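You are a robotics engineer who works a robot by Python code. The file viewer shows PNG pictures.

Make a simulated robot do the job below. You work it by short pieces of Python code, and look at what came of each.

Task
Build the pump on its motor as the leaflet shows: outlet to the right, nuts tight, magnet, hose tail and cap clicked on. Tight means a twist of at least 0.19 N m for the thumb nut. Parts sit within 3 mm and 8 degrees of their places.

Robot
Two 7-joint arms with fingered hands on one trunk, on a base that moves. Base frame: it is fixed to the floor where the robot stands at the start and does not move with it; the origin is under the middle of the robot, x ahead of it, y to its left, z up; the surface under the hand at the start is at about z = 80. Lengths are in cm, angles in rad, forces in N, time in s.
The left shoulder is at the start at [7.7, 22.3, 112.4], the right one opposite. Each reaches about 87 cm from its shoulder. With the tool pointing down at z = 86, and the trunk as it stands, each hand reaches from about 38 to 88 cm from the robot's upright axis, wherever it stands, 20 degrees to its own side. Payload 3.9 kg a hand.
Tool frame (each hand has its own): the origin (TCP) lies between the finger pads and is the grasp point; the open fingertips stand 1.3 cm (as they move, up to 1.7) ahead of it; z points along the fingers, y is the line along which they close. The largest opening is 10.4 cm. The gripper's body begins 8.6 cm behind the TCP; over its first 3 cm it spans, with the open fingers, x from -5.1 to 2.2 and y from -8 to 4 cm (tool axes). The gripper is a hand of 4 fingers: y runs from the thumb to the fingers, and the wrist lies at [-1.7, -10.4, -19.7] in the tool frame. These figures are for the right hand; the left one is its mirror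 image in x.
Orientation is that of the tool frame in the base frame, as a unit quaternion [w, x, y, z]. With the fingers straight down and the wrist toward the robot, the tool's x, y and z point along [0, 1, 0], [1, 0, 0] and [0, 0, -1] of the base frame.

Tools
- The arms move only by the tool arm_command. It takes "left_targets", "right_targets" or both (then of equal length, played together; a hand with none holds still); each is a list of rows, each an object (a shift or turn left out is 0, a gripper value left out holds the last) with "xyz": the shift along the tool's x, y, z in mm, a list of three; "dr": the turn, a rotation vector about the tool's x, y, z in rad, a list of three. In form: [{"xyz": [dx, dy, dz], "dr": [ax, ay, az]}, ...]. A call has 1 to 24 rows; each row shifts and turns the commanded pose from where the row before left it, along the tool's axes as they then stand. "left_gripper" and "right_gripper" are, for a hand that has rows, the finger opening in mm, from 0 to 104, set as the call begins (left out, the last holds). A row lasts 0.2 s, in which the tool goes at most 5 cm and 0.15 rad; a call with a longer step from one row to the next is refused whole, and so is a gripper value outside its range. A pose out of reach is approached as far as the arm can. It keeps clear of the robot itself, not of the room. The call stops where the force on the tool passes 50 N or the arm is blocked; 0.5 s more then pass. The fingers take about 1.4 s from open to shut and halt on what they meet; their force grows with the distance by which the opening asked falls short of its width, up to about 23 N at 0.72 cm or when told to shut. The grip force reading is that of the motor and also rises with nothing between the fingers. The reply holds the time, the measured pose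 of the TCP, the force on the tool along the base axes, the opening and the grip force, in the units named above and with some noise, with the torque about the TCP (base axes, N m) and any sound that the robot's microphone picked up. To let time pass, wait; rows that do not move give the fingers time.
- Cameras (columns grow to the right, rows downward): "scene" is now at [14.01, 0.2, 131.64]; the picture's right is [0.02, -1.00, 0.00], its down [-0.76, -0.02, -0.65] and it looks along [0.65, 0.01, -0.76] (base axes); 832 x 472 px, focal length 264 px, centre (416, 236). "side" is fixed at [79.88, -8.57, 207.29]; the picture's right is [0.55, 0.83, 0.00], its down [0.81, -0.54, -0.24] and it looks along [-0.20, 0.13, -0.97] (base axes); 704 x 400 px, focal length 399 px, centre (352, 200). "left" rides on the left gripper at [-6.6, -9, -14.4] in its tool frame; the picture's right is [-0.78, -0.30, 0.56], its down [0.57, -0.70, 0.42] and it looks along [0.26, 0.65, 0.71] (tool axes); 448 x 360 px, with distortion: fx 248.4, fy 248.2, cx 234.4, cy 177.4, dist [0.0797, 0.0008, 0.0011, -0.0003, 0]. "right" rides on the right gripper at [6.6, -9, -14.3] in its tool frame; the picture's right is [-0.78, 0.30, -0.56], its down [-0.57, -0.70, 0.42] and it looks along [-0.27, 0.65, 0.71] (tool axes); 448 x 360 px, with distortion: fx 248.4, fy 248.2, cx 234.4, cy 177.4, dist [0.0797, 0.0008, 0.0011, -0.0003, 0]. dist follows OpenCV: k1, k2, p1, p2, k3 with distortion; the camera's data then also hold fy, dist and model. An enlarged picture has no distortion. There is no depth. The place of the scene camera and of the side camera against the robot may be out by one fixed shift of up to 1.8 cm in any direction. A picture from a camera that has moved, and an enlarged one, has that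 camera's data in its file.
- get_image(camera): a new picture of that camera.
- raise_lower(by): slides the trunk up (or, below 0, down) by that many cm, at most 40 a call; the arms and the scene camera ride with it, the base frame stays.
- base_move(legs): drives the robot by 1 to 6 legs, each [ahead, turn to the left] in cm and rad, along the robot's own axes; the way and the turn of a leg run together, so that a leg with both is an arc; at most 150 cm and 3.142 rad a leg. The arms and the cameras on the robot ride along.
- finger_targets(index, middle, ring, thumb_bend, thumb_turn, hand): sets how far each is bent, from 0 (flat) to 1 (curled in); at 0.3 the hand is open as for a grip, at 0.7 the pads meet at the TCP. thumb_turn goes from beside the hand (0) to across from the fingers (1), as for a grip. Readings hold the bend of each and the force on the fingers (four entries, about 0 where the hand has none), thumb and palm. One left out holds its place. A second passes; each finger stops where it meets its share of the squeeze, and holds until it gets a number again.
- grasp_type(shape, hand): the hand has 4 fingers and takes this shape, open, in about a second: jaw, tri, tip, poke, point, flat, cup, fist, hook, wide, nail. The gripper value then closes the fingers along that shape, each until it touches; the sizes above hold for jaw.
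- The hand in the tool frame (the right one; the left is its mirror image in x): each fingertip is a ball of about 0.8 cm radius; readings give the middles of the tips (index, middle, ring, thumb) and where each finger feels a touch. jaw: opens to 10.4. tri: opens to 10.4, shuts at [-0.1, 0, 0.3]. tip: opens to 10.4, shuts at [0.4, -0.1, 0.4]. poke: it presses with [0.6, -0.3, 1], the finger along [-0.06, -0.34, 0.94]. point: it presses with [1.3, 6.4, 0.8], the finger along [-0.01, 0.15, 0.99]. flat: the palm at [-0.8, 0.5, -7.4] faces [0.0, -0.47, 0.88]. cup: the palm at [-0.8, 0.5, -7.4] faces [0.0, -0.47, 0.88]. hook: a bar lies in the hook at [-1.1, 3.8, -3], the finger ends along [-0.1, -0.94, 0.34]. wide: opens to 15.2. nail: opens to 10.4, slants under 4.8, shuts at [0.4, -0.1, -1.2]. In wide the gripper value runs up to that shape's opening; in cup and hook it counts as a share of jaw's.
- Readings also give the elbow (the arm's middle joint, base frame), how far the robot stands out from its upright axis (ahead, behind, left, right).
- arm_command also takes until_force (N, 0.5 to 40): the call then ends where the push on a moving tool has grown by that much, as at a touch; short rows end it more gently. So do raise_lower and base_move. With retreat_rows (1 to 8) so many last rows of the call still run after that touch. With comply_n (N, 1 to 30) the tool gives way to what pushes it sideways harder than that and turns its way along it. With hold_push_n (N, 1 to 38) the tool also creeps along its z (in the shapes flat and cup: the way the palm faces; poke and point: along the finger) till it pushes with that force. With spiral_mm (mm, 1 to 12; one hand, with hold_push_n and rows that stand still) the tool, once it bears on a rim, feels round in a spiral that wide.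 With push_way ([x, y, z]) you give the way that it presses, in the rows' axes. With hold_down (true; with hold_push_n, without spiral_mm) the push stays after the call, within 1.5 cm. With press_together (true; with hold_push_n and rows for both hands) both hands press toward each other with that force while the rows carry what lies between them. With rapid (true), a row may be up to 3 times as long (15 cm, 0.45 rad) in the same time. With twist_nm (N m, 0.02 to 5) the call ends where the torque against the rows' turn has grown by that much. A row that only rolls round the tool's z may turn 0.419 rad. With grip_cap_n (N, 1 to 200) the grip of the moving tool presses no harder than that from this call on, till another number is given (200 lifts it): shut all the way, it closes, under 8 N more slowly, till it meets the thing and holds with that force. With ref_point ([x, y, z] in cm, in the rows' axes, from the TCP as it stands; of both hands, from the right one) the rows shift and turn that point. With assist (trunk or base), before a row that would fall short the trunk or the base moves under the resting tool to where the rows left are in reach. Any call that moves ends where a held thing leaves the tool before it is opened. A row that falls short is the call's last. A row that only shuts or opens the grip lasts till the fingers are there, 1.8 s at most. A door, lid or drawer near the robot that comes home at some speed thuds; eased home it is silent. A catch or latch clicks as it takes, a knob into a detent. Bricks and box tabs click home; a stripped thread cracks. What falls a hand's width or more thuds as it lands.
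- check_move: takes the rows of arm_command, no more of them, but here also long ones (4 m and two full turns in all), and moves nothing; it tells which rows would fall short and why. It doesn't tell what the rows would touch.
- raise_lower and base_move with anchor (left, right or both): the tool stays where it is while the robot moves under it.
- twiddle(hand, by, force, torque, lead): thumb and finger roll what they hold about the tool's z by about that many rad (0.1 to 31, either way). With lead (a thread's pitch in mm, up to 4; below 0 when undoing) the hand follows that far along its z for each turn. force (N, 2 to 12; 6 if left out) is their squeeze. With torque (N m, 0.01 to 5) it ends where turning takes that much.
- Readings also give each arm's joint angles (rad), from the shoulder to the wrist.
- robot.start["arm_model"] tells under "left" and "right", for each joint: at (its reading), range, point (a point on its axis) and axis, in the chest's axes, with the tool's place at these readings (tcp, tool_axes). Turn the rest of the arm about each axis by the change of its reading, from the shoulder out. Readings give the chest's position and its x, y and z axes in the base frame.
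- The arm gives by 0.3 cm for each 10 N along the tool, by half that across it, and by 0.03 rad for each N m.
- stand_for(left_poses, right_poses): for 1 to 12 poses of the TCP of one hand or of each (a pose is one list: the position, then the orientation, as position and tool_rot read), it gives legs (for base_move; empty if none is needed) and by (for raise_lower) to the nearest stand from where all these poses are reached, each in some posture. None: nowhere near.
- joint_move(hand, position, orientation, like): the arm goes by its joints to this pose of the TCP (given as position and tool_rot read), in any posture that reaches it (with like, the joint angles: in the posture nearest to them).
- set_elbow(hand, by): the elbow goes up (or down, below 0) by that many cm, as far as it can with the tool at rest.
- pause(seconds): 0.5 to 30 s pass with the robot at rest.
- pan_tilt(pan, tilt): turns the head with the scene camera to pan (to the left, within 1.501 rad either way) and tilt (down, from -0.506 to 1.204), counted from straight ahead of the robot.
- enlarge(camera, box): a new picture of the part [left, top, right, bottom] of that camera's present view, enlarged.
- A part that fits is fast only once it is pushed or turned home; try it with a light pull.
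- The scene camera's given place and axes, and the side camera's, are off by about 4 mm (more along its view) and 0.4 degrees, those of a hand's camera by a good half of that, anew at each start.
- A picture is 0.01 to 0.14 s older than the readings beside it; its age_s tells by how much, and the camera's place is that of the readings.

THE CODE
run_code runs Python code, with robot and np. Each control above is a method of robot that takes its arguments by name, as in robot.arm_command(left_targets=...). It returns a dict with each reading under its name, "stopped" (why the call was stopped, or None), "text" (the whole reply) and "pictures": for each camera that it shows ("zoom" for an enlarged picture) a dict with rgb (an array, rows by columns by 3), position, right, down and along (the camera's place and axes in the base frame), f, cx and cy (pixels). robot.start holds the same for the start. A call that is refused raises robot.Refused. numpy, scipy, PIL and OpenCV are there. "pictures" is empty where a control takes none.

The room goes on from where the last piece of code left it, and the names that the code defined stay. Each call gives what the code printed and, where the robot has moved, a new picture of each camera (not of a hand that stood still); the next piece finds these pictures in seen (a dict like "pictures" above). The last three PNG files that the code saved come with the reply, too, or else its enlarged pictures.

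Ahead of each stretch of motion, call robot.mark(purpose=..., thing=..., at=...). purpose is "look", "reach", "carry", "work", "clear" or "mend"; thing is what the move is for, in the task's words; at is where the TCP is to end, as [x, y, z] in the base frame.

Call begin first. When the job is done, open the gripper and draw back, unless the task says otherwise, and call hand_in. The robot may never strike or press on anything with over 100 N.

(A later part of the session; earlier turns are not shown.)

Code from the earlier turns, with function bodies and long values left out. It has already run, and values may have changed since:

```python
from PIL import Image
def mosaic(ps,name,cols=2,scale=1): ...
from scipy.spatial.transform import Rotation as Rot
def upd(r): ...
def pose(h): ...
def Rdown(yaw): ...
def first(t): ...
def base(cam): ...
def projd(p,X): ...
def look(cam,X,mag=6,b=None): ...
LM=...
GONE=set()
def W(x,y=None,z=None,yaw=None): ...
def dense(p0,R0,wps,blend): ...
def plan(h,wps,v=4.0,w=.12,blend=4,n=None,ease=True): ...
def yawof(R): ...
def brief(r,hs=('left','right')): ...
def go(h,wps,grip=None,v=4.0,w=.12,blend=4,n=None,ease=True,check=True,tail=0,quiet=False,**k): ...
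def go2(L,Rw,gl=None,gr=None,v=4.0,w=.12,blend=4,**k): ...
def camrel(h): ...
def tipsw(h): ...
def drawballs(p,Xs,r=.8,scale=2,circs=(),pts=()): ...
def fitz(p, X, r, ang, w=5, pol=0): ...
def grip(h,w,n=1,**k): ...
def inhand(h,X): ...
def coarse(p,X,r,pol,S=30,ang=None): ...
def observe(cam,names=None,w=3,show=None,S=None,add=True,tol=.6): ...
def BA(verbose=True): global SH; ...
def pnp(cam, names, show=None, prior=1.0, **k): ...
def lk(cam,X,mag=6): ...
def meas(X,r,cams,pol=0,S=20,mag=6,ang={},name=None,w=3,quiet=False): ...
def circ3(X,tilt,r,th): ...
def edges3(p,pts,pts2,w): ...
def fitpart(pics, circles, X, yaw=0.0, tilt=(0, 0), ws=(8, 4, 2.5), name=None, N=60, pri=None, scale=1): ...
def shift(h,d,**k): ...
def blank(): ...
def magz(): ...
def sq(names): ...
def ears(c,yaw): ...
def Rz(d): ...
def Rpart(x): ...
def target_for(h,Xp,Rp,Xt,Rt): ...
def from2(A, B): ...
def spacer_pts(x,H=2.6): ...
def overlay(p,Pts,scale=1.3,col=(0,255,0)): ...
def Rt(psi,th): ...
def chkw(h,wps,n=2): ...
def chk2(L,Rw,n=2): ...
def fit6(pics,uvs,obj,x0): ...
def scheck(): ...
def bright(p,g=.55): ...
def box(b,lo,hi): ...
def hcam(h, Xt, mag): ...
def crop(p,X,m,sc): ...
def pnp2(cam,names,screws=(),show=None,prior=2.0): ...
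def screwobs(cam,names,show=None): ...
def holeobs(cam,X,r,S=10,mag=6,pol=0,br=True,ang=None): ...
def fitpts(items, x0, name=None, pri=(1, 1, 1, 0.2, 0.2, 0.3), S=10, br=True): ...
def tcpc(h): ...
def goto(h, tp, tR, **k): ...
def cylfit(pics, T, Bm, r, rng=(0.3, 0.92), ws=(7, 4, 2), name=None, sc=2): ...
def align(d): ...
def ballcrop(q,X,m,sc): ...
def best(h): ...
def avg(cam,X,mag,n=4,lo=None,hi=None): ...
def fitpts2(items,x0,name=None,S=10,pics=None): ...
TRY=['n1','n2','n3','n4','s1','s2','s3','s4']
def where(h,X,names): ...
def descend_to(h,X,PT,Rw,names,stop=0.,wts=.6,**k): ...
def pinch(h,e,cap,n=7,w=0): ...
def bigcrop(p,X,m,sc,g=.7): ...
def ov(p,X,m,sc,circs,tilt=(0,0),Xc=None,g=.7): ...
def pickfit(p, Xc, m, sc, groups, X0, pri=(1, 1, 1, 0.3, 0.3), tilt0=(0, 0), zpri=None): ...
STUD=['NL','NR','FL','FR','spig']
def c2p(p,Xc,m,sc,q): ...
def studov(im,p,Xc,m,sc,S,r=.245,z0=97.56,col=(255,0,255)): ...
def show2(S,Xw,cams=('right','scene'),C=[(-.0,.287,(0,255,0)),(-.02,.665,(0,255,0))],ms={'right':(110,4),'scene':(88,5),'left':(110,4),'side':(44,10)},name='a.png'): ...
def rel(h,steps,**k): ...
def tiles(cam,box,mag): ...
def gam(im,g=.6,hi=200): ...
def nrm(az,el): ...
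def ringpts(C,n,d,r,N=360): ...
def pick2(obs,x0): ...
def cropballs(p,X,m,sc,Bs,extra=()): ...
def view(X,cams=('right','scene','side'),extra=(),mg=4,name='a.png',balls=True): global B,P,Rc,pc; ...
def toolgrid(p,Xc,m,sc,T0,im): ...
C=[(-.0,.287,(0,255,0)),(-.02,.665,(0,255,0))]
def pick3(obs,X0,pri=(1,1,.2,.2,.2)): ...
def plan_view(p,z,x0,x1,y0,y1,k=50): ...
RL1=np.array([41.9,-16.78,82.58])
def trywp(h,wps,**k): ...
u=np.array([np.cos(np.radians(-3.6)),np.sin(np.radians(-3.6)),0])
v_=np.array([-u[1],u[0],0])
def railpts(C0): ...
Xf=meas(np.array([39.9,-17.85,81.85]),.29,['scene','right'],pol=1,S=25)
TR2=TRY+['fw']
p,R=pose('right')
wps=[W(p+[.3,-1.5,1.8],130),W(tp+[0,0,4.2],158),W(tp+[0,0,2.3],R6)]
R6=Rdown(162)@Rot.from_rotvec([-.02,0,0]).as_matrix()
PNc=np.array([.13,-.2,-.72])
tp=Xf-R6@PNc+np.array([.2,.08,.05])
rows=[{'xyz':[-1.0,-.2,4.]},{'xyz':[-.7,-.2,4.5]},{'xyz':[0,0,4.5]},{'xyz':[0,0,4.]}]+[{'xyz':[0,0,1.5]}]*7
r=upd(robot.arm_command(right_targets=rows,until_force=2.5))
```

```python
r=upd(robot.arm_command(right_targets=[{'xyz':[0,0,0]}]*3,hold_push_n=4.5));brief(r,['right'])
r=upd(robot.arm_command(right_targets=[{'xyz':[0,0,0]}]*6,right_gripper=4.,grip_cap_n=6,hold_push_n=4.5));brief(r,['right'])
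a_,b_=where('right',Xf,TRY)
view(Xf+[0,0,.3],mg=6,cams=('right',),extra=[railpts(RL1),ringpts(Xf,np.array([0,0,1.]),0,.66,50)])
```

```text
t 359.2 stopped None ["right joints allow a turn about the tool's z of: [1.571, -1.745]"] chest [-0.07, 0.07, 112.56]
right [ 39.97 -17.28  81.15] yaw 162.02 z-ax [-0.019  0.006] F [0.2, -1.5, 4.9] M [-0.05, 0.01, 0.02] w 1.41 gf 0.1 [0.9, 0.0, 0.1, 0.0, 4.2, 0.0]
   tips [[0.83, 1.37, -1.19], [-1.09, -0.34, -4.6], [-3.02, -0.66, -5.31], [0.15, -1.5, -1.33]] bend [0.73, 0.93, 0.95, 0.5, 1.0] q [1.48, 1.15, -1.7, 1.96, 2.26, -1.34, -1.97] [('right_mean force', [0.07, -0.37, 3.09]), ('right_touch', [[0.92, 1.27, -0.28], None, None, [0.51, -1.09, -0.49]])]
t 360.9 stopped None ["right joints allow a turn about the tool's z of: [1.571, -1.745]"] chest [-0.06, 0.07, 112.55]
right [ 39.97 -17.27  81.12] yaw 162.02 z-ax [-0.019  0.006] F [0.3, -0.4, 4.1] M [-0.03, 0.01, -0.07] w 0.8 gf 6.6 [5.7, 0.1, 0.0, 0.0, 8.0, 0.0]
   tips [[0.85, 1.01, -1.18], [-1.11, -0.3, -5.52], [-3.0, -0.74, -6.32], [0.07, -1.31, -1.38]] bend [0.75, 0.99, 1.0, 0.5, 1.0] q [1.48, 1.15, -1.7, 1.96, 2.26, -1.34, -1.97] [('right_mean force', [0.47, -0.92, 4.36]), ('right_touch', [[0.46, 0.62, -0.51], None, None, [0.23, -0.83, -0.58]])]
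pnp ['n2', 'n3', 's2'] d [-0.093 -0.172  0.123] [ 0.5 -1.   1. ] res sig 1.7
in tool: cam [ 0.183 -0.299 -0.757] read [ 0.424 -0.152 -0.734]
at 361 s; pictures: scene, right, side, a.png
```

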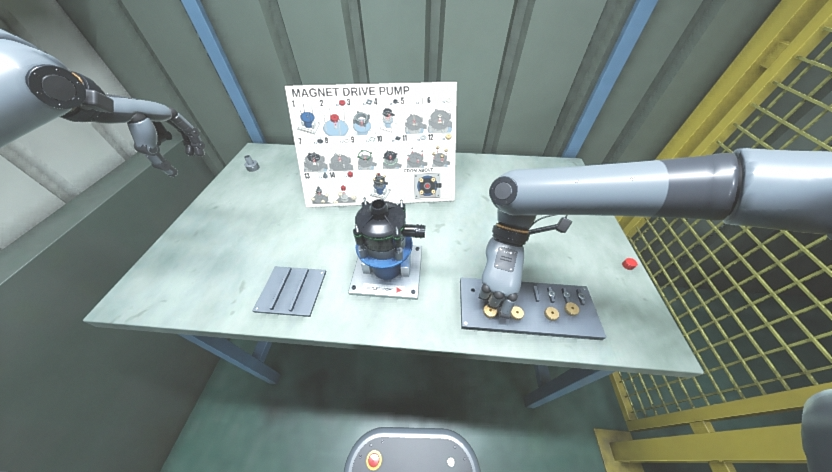

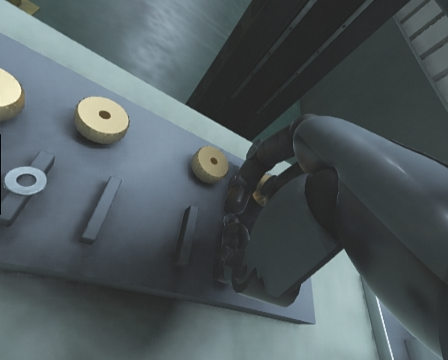

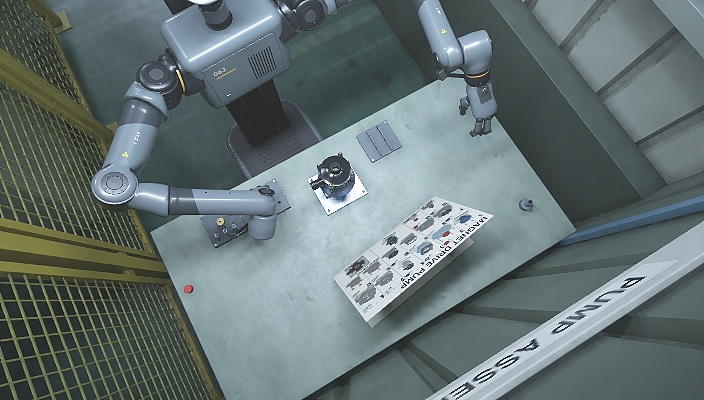

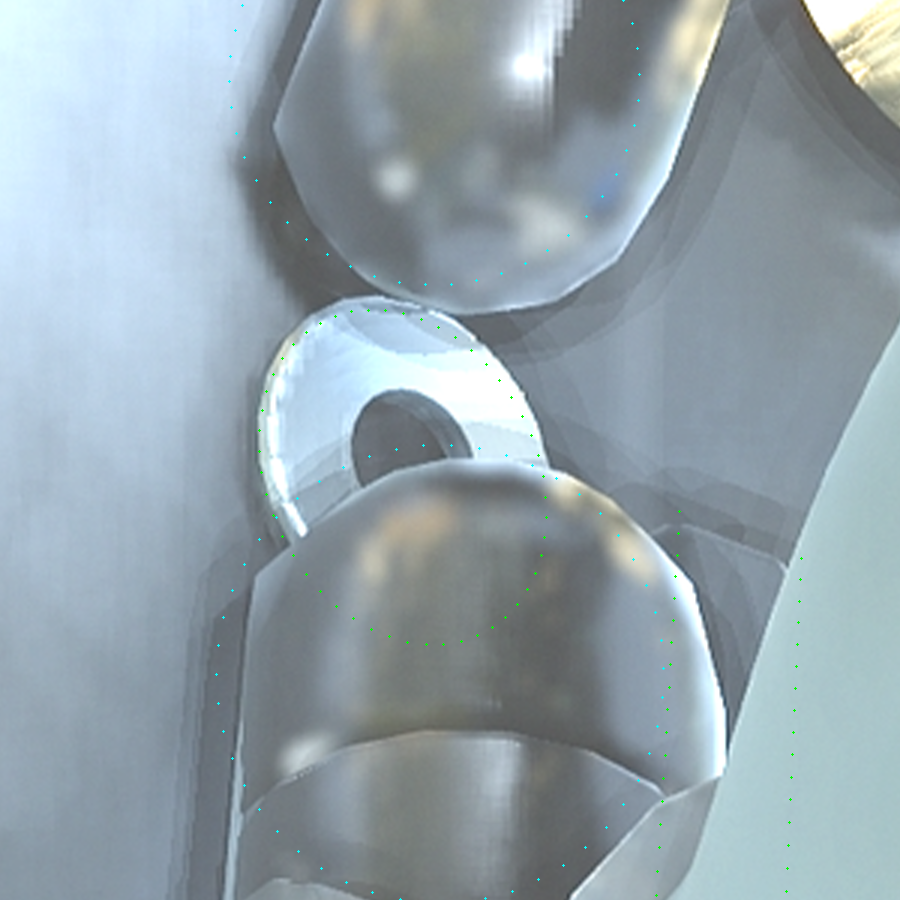

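```python
import inspect
print(GONE, TRY, TR2, STUD)
print({k:(np.round(v[0],2).tolist(),v[1]) for k,v in LM.items()})
p,R=pose('right');print(p,R)
ims=[robot.get_image(camera=c)['pictures'][c]['rgb'] for c in ('scene','side','right')]
Image.fromarray(ims[0]).resize((1664,944),Image.LANCZOS).save('s.png')
Image.fromarray(ims[1]).resize((1408,800),Image.LANCZOS).save('t.png')
view(Xf,cams=('right','scene'),name='a.png')
```

```text
{'sp2', 's1', 'bush', 'shaft', 'sp1', 'imp', 'h2', 'c0', 'gNL', 'h0', 'cov', 'sp4', 'c2', 'w1', 'c3', 'mag', 'gNR', 'c1', 'h3', 'sp3', 'w2', 'gFR', 'h1', 'gFL'} ['n1', 'n2', 'n3', 'n4', 's1', 's2', 's3', 's4'] ['n1', 'n2', 'n3', 'n4', 's1', 's2', 's3', 's4', 'fw'] ['NL', 'NR', 'FL', 'FR', 'spig']
{'shaft': ([47.85, 6.06, 91.87], 0.316), 'gFL': ([45.81, 29.68, 82.06], 0.296), 'gFR': ([45.38, 22.77, 82.07], 0.296), 'gNL': ([38.91, 30.12, 82.06], 0.296), 'gNR': ([38.47, 23.21, 82.06], 0.296), 'sp1': ([51.54, 48.25, 82.65], 0.296), 'sp2': ([52.92, 41.46, 82.66], 0.296), 'sp3': ([46.14, 40.07, 82.66], 0.296), 'sp4': ([44.75, 46.85, 82.65], 0.296), 'mag': ([63.49, 52.59, 81.86], 0.42), 'w1': ([42.07, -16.53, 82.89], 0.428), 'w2': ([41.64, -20.98, 82.89], 0.428), 's1': ([41.34, -25.57, 82.73], 0.3), 's2': ([41.15, -28.56, 82.73], 0.3), 's3': ([40.96, -31.55, 82.73], 0.3), 's4': ([40.77, -34.54, 82.74], 0.3), 'n1': ([36.98, -15.12, 83.29], 0.28), 'n2': ([36.68, -20.27, 83.29], 0.28), 'n3': ([36.67, -27.05, 83.29], 0.28), 'n4': ([37.72, -31.32, 83.3], 0.28), 'NL': ([44.6, 9.73, 98.93], 0.14), 'NR': ([44.17, 2.83, 98.93], 0.14), 'FL': ([51.51, 9.3, 98.94], 0.14), 'FR': ([51.07, 2.39, 98.95], 0.14), 'gs1': ([46.57, 21.12, 80.68], 0.33), 'gs2': ([37.7, 32.02, 80.85], 0.33), 'cov': ([58.24, -23.86, 83.91], 1.09), 'h0': ([91.66, -25.52, 84.13], 0.296), 'h1':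 ([86.64, -20.74, 84.12], 0.296), 'h2': ([81.97, -25.82, 83.88], 0.296), 'h3': ([86.98, -30.61, 83.88], 0.296), 'imp': ([82.22, 38.47, 82.66], 0.44), 'tail': ([86.64, 53.58, 84.43], 0.72), 'bush': ([47.89, 6.06, 93.69], 0.422), 'c0': ([62.37, -21.21, 80.69], 0.296), 'c1': ([55.6, -19.74, 80.69], 0.296), 'c2': ([54.12, -26.51, 80.69], 0.296), 'c3': ([60.89, -27.99, 80.69], 0.296), 'spig': ([47.91, 6.07, 100.79], 1.09), 'fw': ([40.0, -17.72, 81.85], 0.29)}
[ 39.97 -17.27  81.12] [[-0.309 -0.951 -0.019]
 [-0.951  0.309  0.006]
 [ 0.     0.02  -1.   ]]
at 361 s; pictures: s.png, t.png, a.png
```

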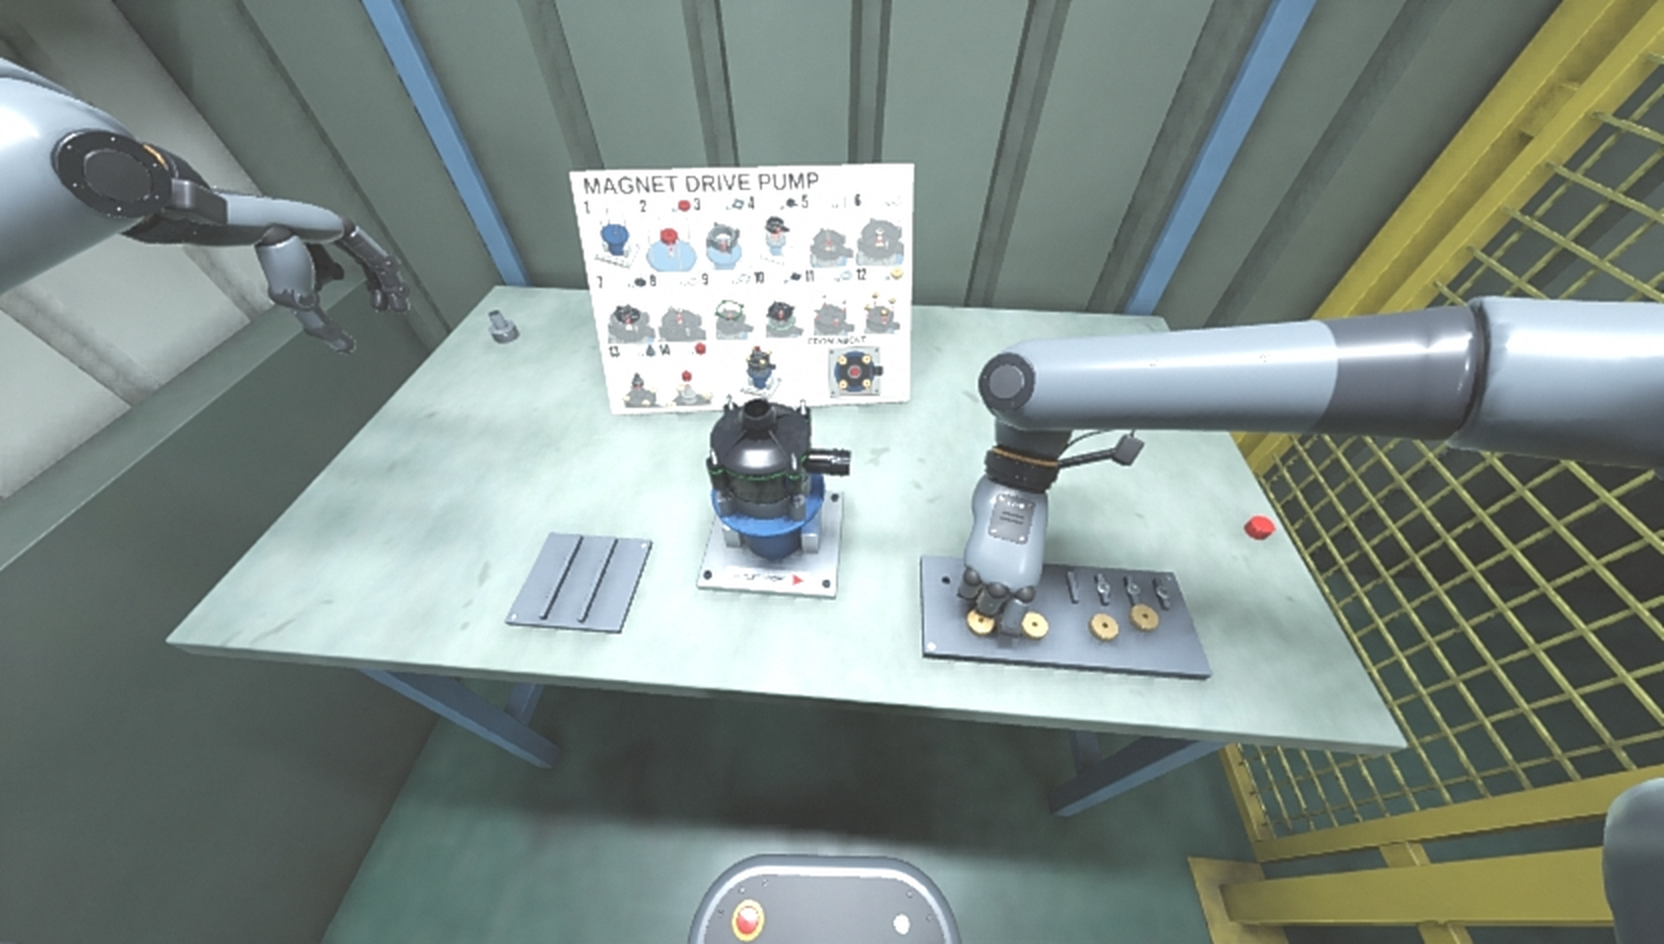

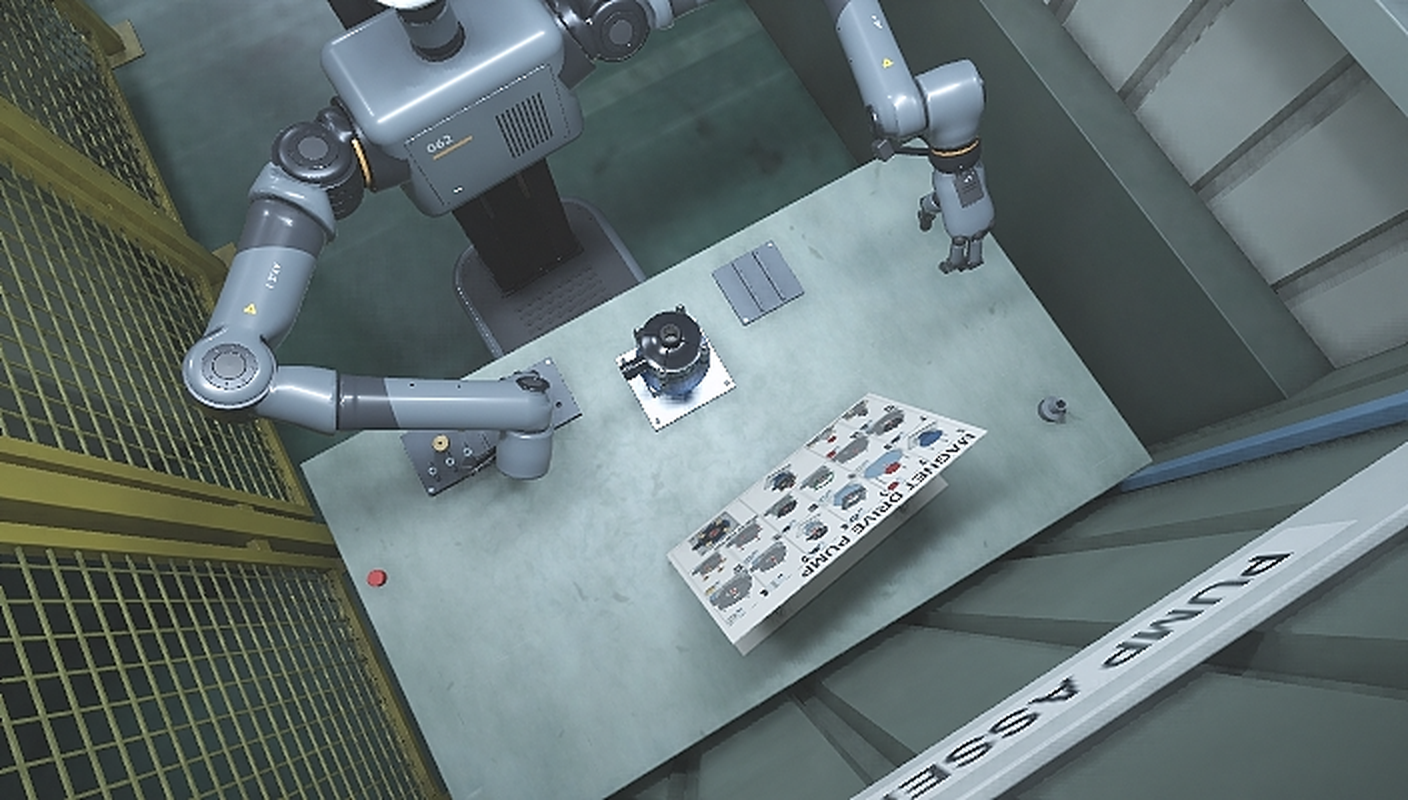

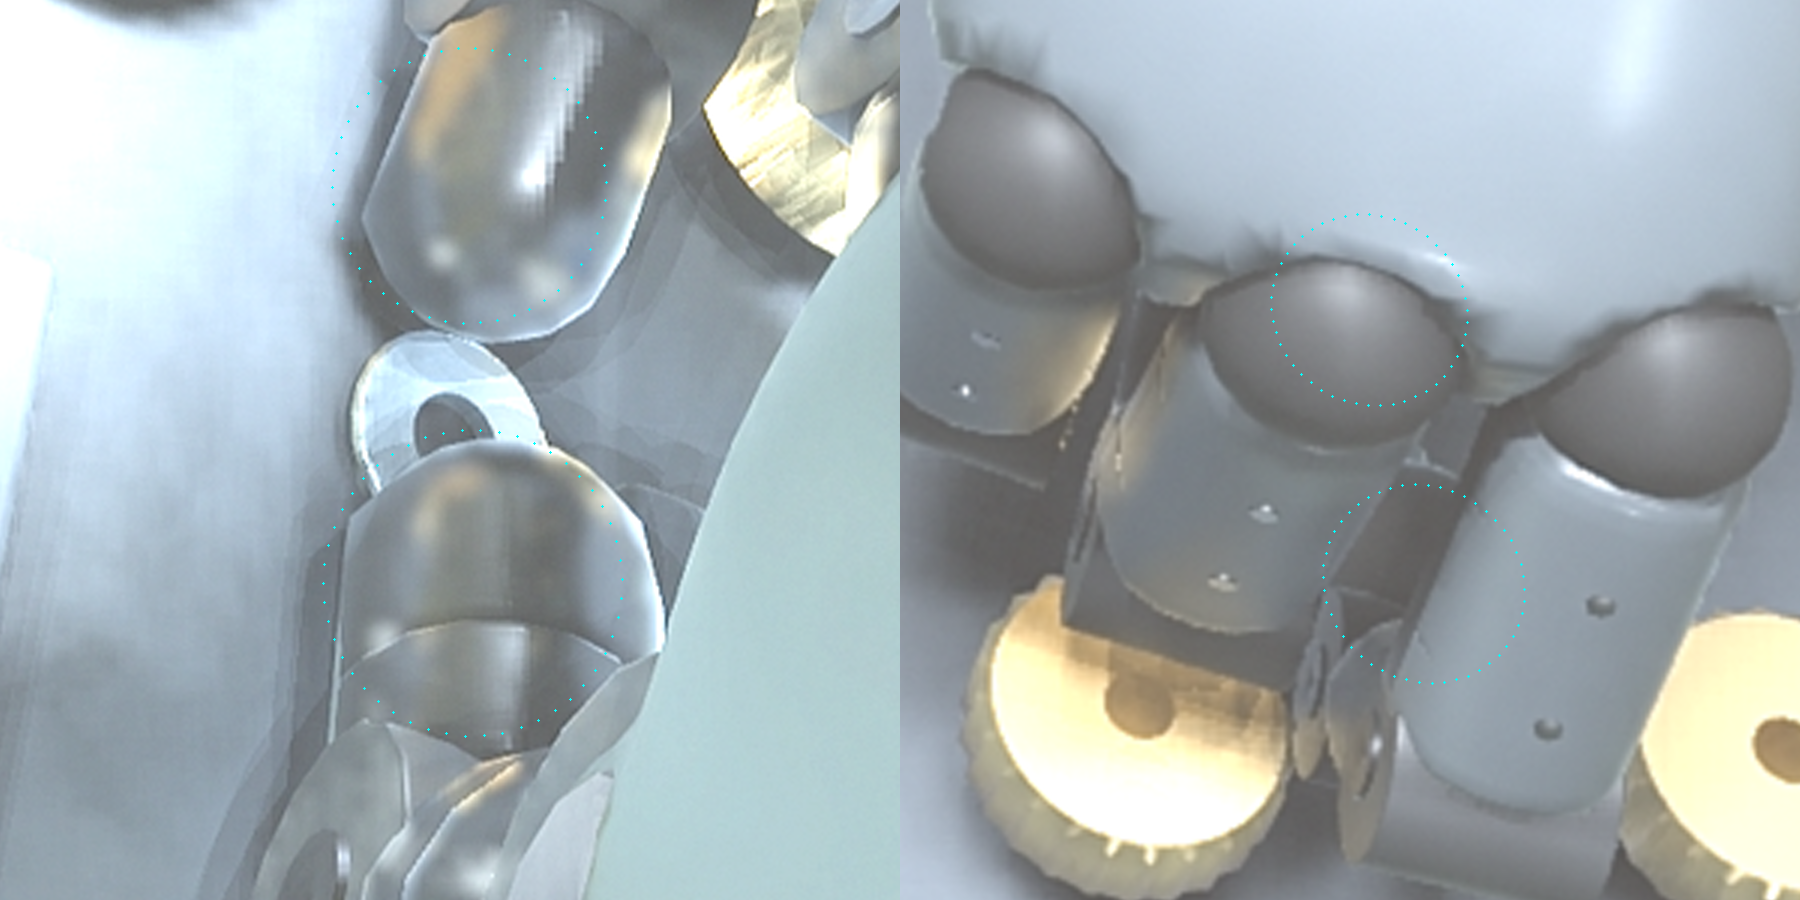

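```python
robot.mark(purpose='mend',thing='steel washer',at=[40.0,-17.3,83.7])
GONE.add('fw')
r=rel('right',[[0,0,.3],[0,0,.6],[0,0,.8],[0,0,.6],[0,0,.3]])
print([ (k,v) for k,v in r.items() if 'touch' in k])
pnp2('right',TRY);pc,Rc=tcpc('right');Xw=pc+Rc@np.array([.19,-.27,-.75]);print(pc,Xw)
view(Xw,cams=('right','scene'),name='a.png')
```

```text
t 362.3 stopped None ["right joints allow a turn about the tool's z of: [1.571, -1.745]"] chest [-0.03, 0.07, 112.55]
right [ 39.94 -17.23  83.63] yaw 162.02 z-ax [-0.02   0.007] F [0.1, 0.0, 0.0] M [0.01, 0.0, -0.01] w 0.7 gf 3.2 [2.8, 0.0, 0.1, 0.0, 2.8, 0.1]
   tips [[0.85, 1.01, -1.18], [-1.13, -0.33, -5.39], [-2.92, -0.64, -6.05], [0.16, -1.33, -1.25]] bend [0.75, 0.98, 0.99, 0.5, 1.0] q [1.51, 1.19, -1.67, 1.99, 2.29, -1.38, -1.95] [('right_touch', [[0.35, 0.53, -0.47], None, None, [0.14, -0.78, -0.45]])]
[('right_touch', [[0.35, 0.53, -0.47], None, None, [0.14, -0.78, -0.45]])]
pnp ['n1', 'n2', 'n3', 's2'] d [-0.019 -0.187  0.065] [ 1.  -1.9  2.2] res sig 4.94
[ 39.779 -17.418  83.516] [ 39.993 -17.686  84.261]
at 362 s; pictures: scene, right, side, a.png
```

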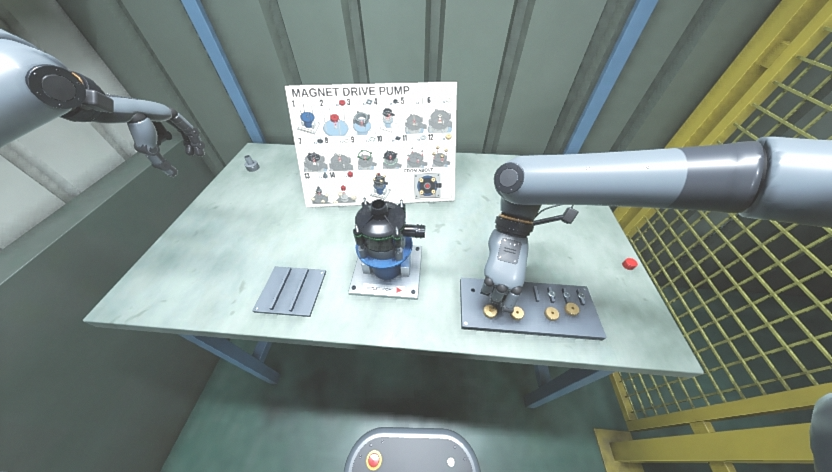

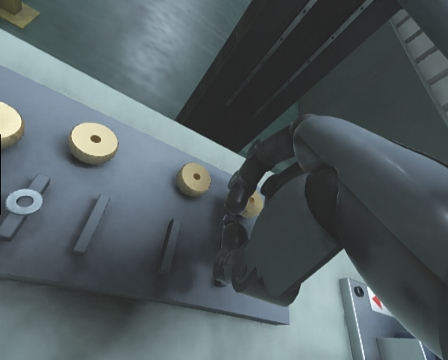

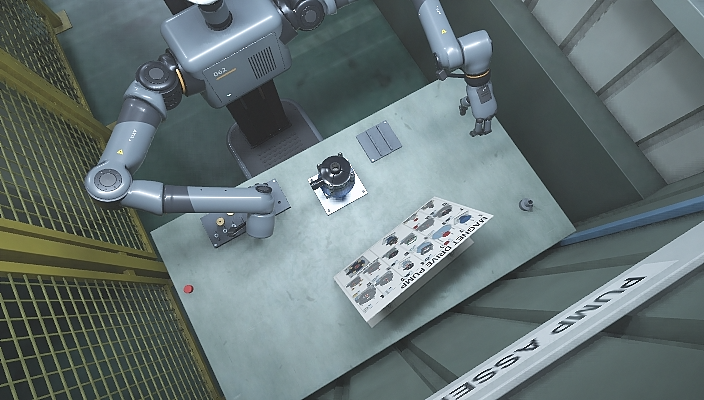

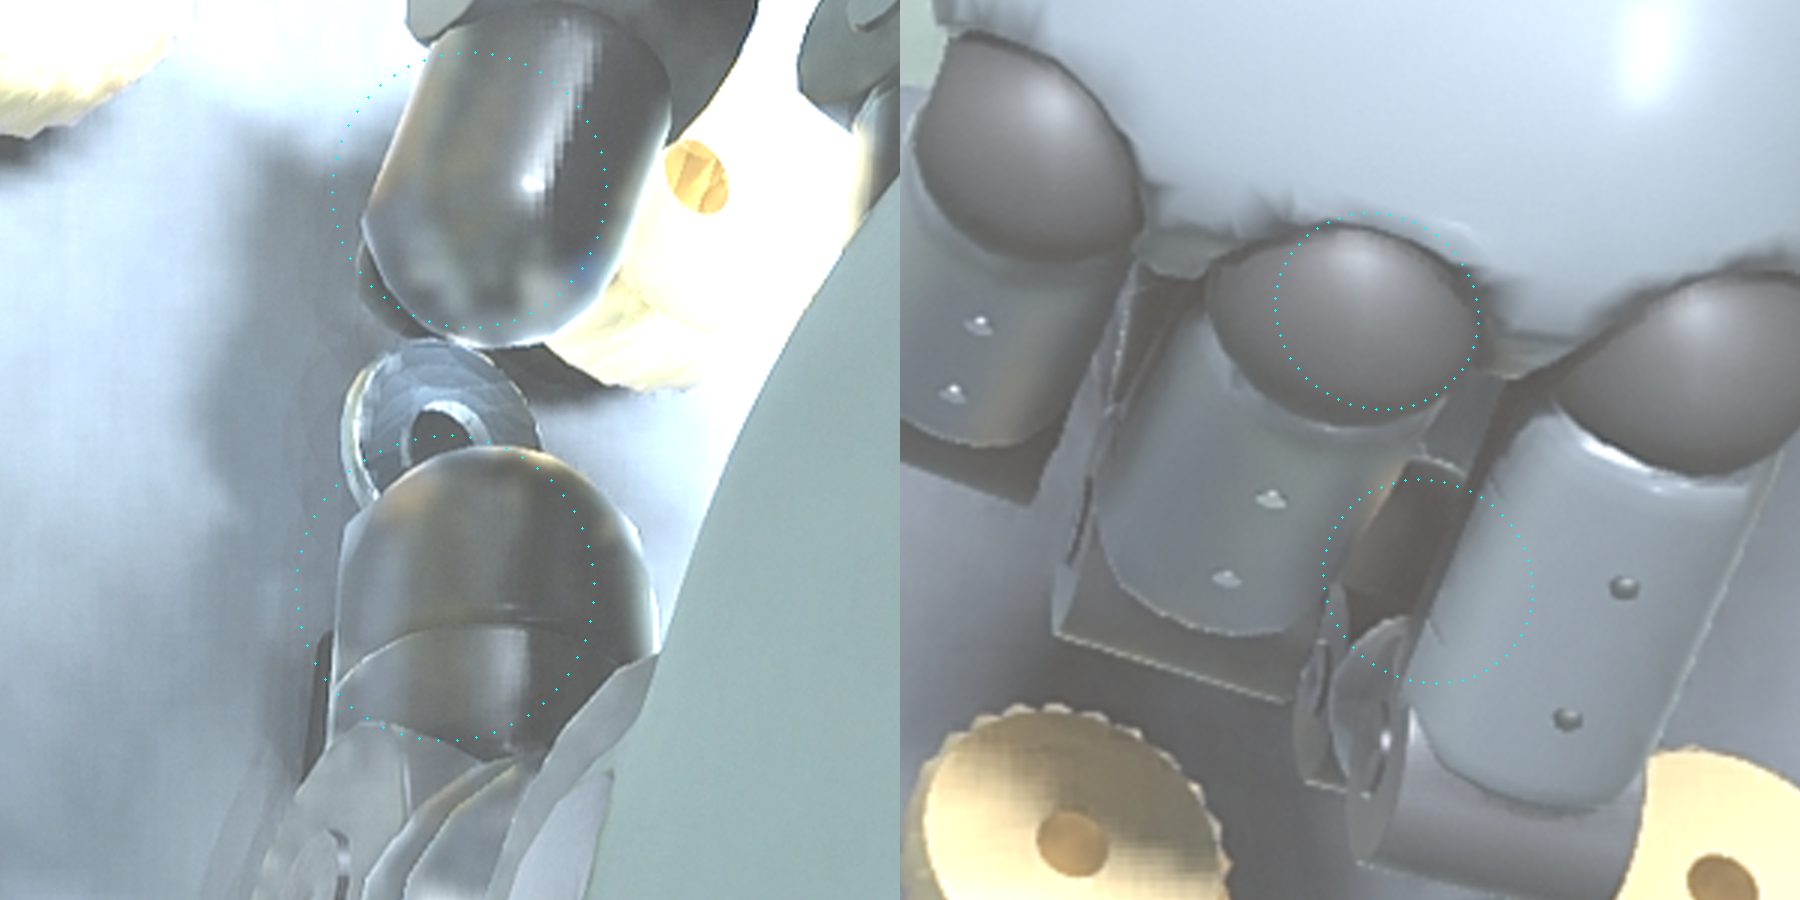

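```python
p,R=pose('right');pc,Rc=tcpc('right')
RN=Rot.from_euler('z',-50,degrees=True).as_matrix()@R
WN=np.array([.19,-.27,-.72])
S=LM['FL'][0].copy()
def Ry(R,d): return Rot.from_euler('z',d,degrees=True).as_matrix()@R
pf=S+[0,0,.75]-RN@WN
wps=[W(p+[0.3,0,4],R),W([44,-13,98],Ry(R,-15)),W([50,0,103.3],Ry(R,-38)),W(pf+[0,-.3,3.2],RN),W(pf,RN)]
print(pf,trywp('right',wps,v=3.5,w=.1))
Pw=avg('right',Xw,6,6,lo=5,hi=110)
im=ov(Pw,Xw,75,6,C);print(C)
im0=ov(Pw,Xw,75,6,[])
mosaic([im0,im],'a.png',2)
```

```text
[51.578  9.637 98.973] (14, 'every row is in reach')
[(-0.0, 0.287, (0, 255, 0)), (-0.02, 0.665, (0, 255, 0))]
at 362 s; pictures: scene, side, a.png
```

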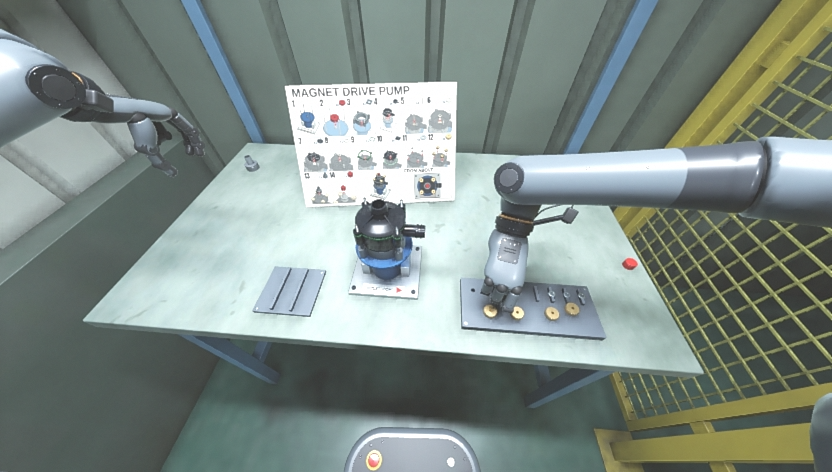

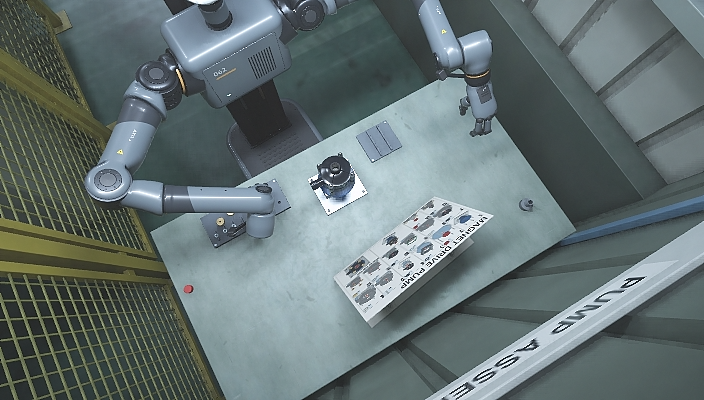

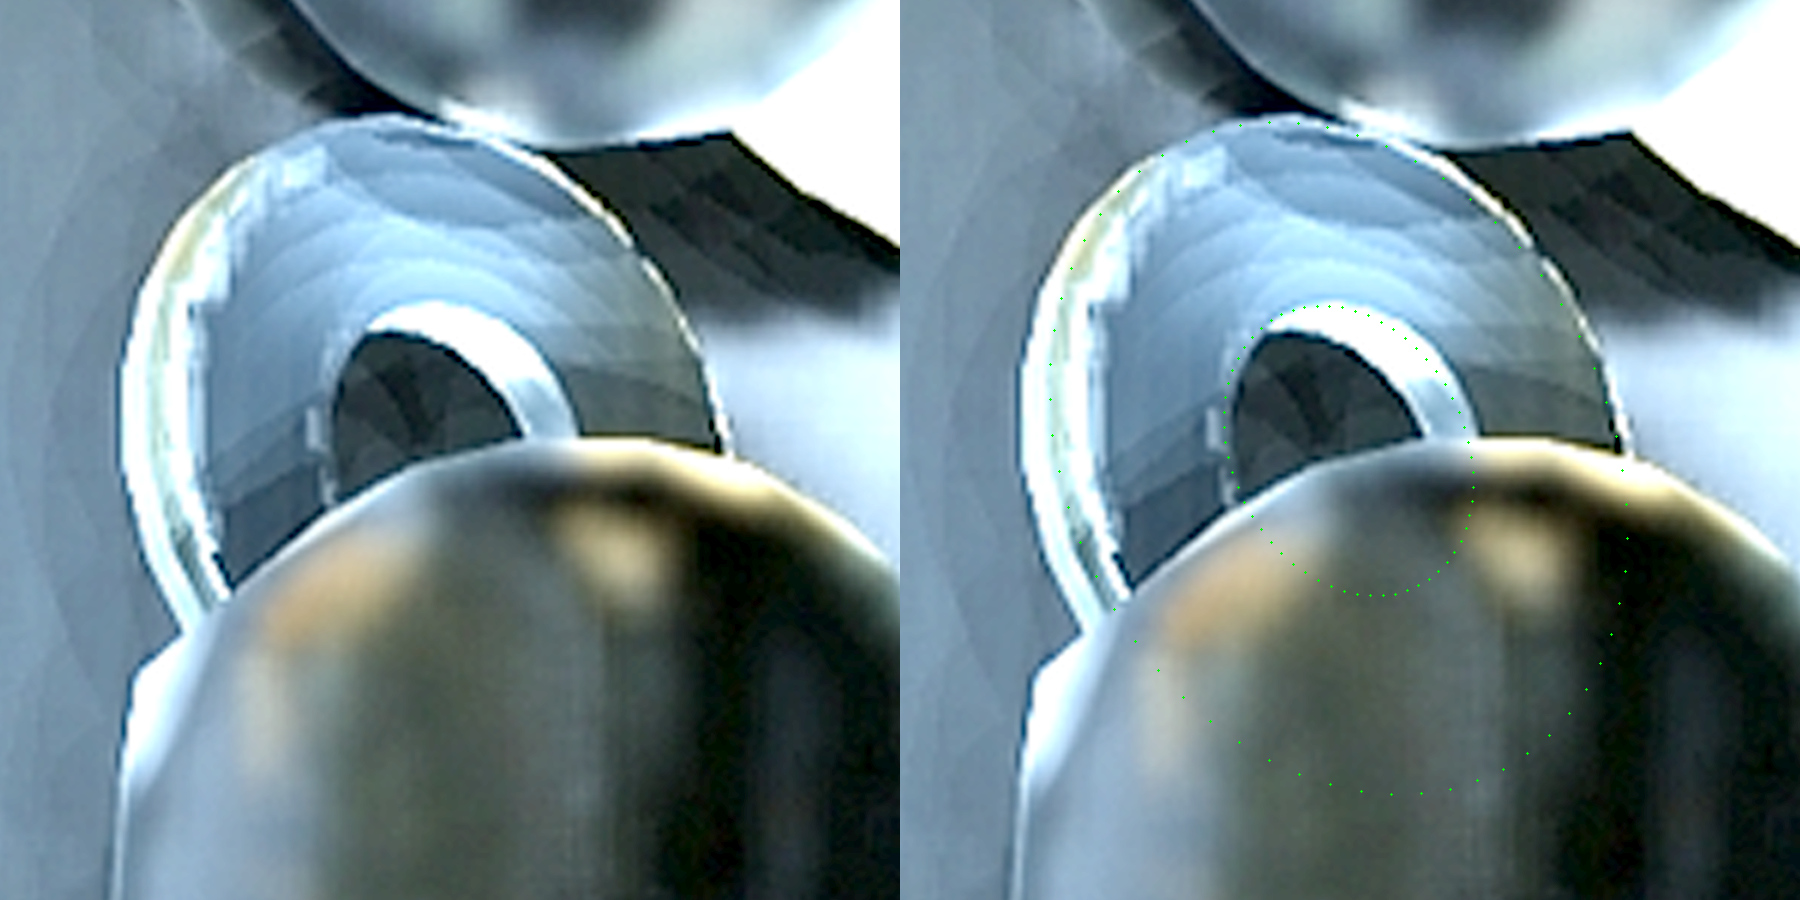

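```python
robot.mark(purpose='carry',thing='steel washer',at=pf.round(1).tolist())
r=go('right',wps,v=3.5,w=.1,tail=1)
pnp2('right',STUD);pc,Rc=tcpc('right');Xw=pc+Rc@np.array([.19,-.27,-.75]);print(pc,Xw,Xw-S)
P=show2(S,Xw)
```

```text
t 365.8 stopped None ["right joints allow a turn about the tool's z of: [1.396, -1.396]"] chest [-0.01, 0.08, 112.34]
right [51.58  9.68 98.93] yaw 112.04 z-ax [-0.004  0.022] F [0.7, -0.4, 0.0] M [-0.02, 0.0, -0.02] w 0.61 gf 3.9 [2.6, 0.1, 0.0, 0.0, 2.6, 0.0]
   tips [[0.76, 0.96, -1.12], [-1.13, -0.33, -5.39], [-2.98, -0.51, -6.09], [0.16, -1.33, -1.25]] bend [0.74, 0.98, 1.0, 0.5, 1.0] q [1.78, 0.69, -1.45, 1.51, 2.4, -1.06, -0.96] [('right_touch', [[0.33, 0.47, -0.49], None, None, [0.1, -0.82, -0.51]])]
pnp ['NL', 'NR', 'FR', 'spig'] d [ 0.005 -0.103  0.064] [ 0.4 -3.8  1.1] res sig 38.28
[51.292  9.64  98.866] [51.223  9.306 99.61 ] [-0.286  0.005  0.674]
at 366 s; pictures: scene, right, side, a.png
```

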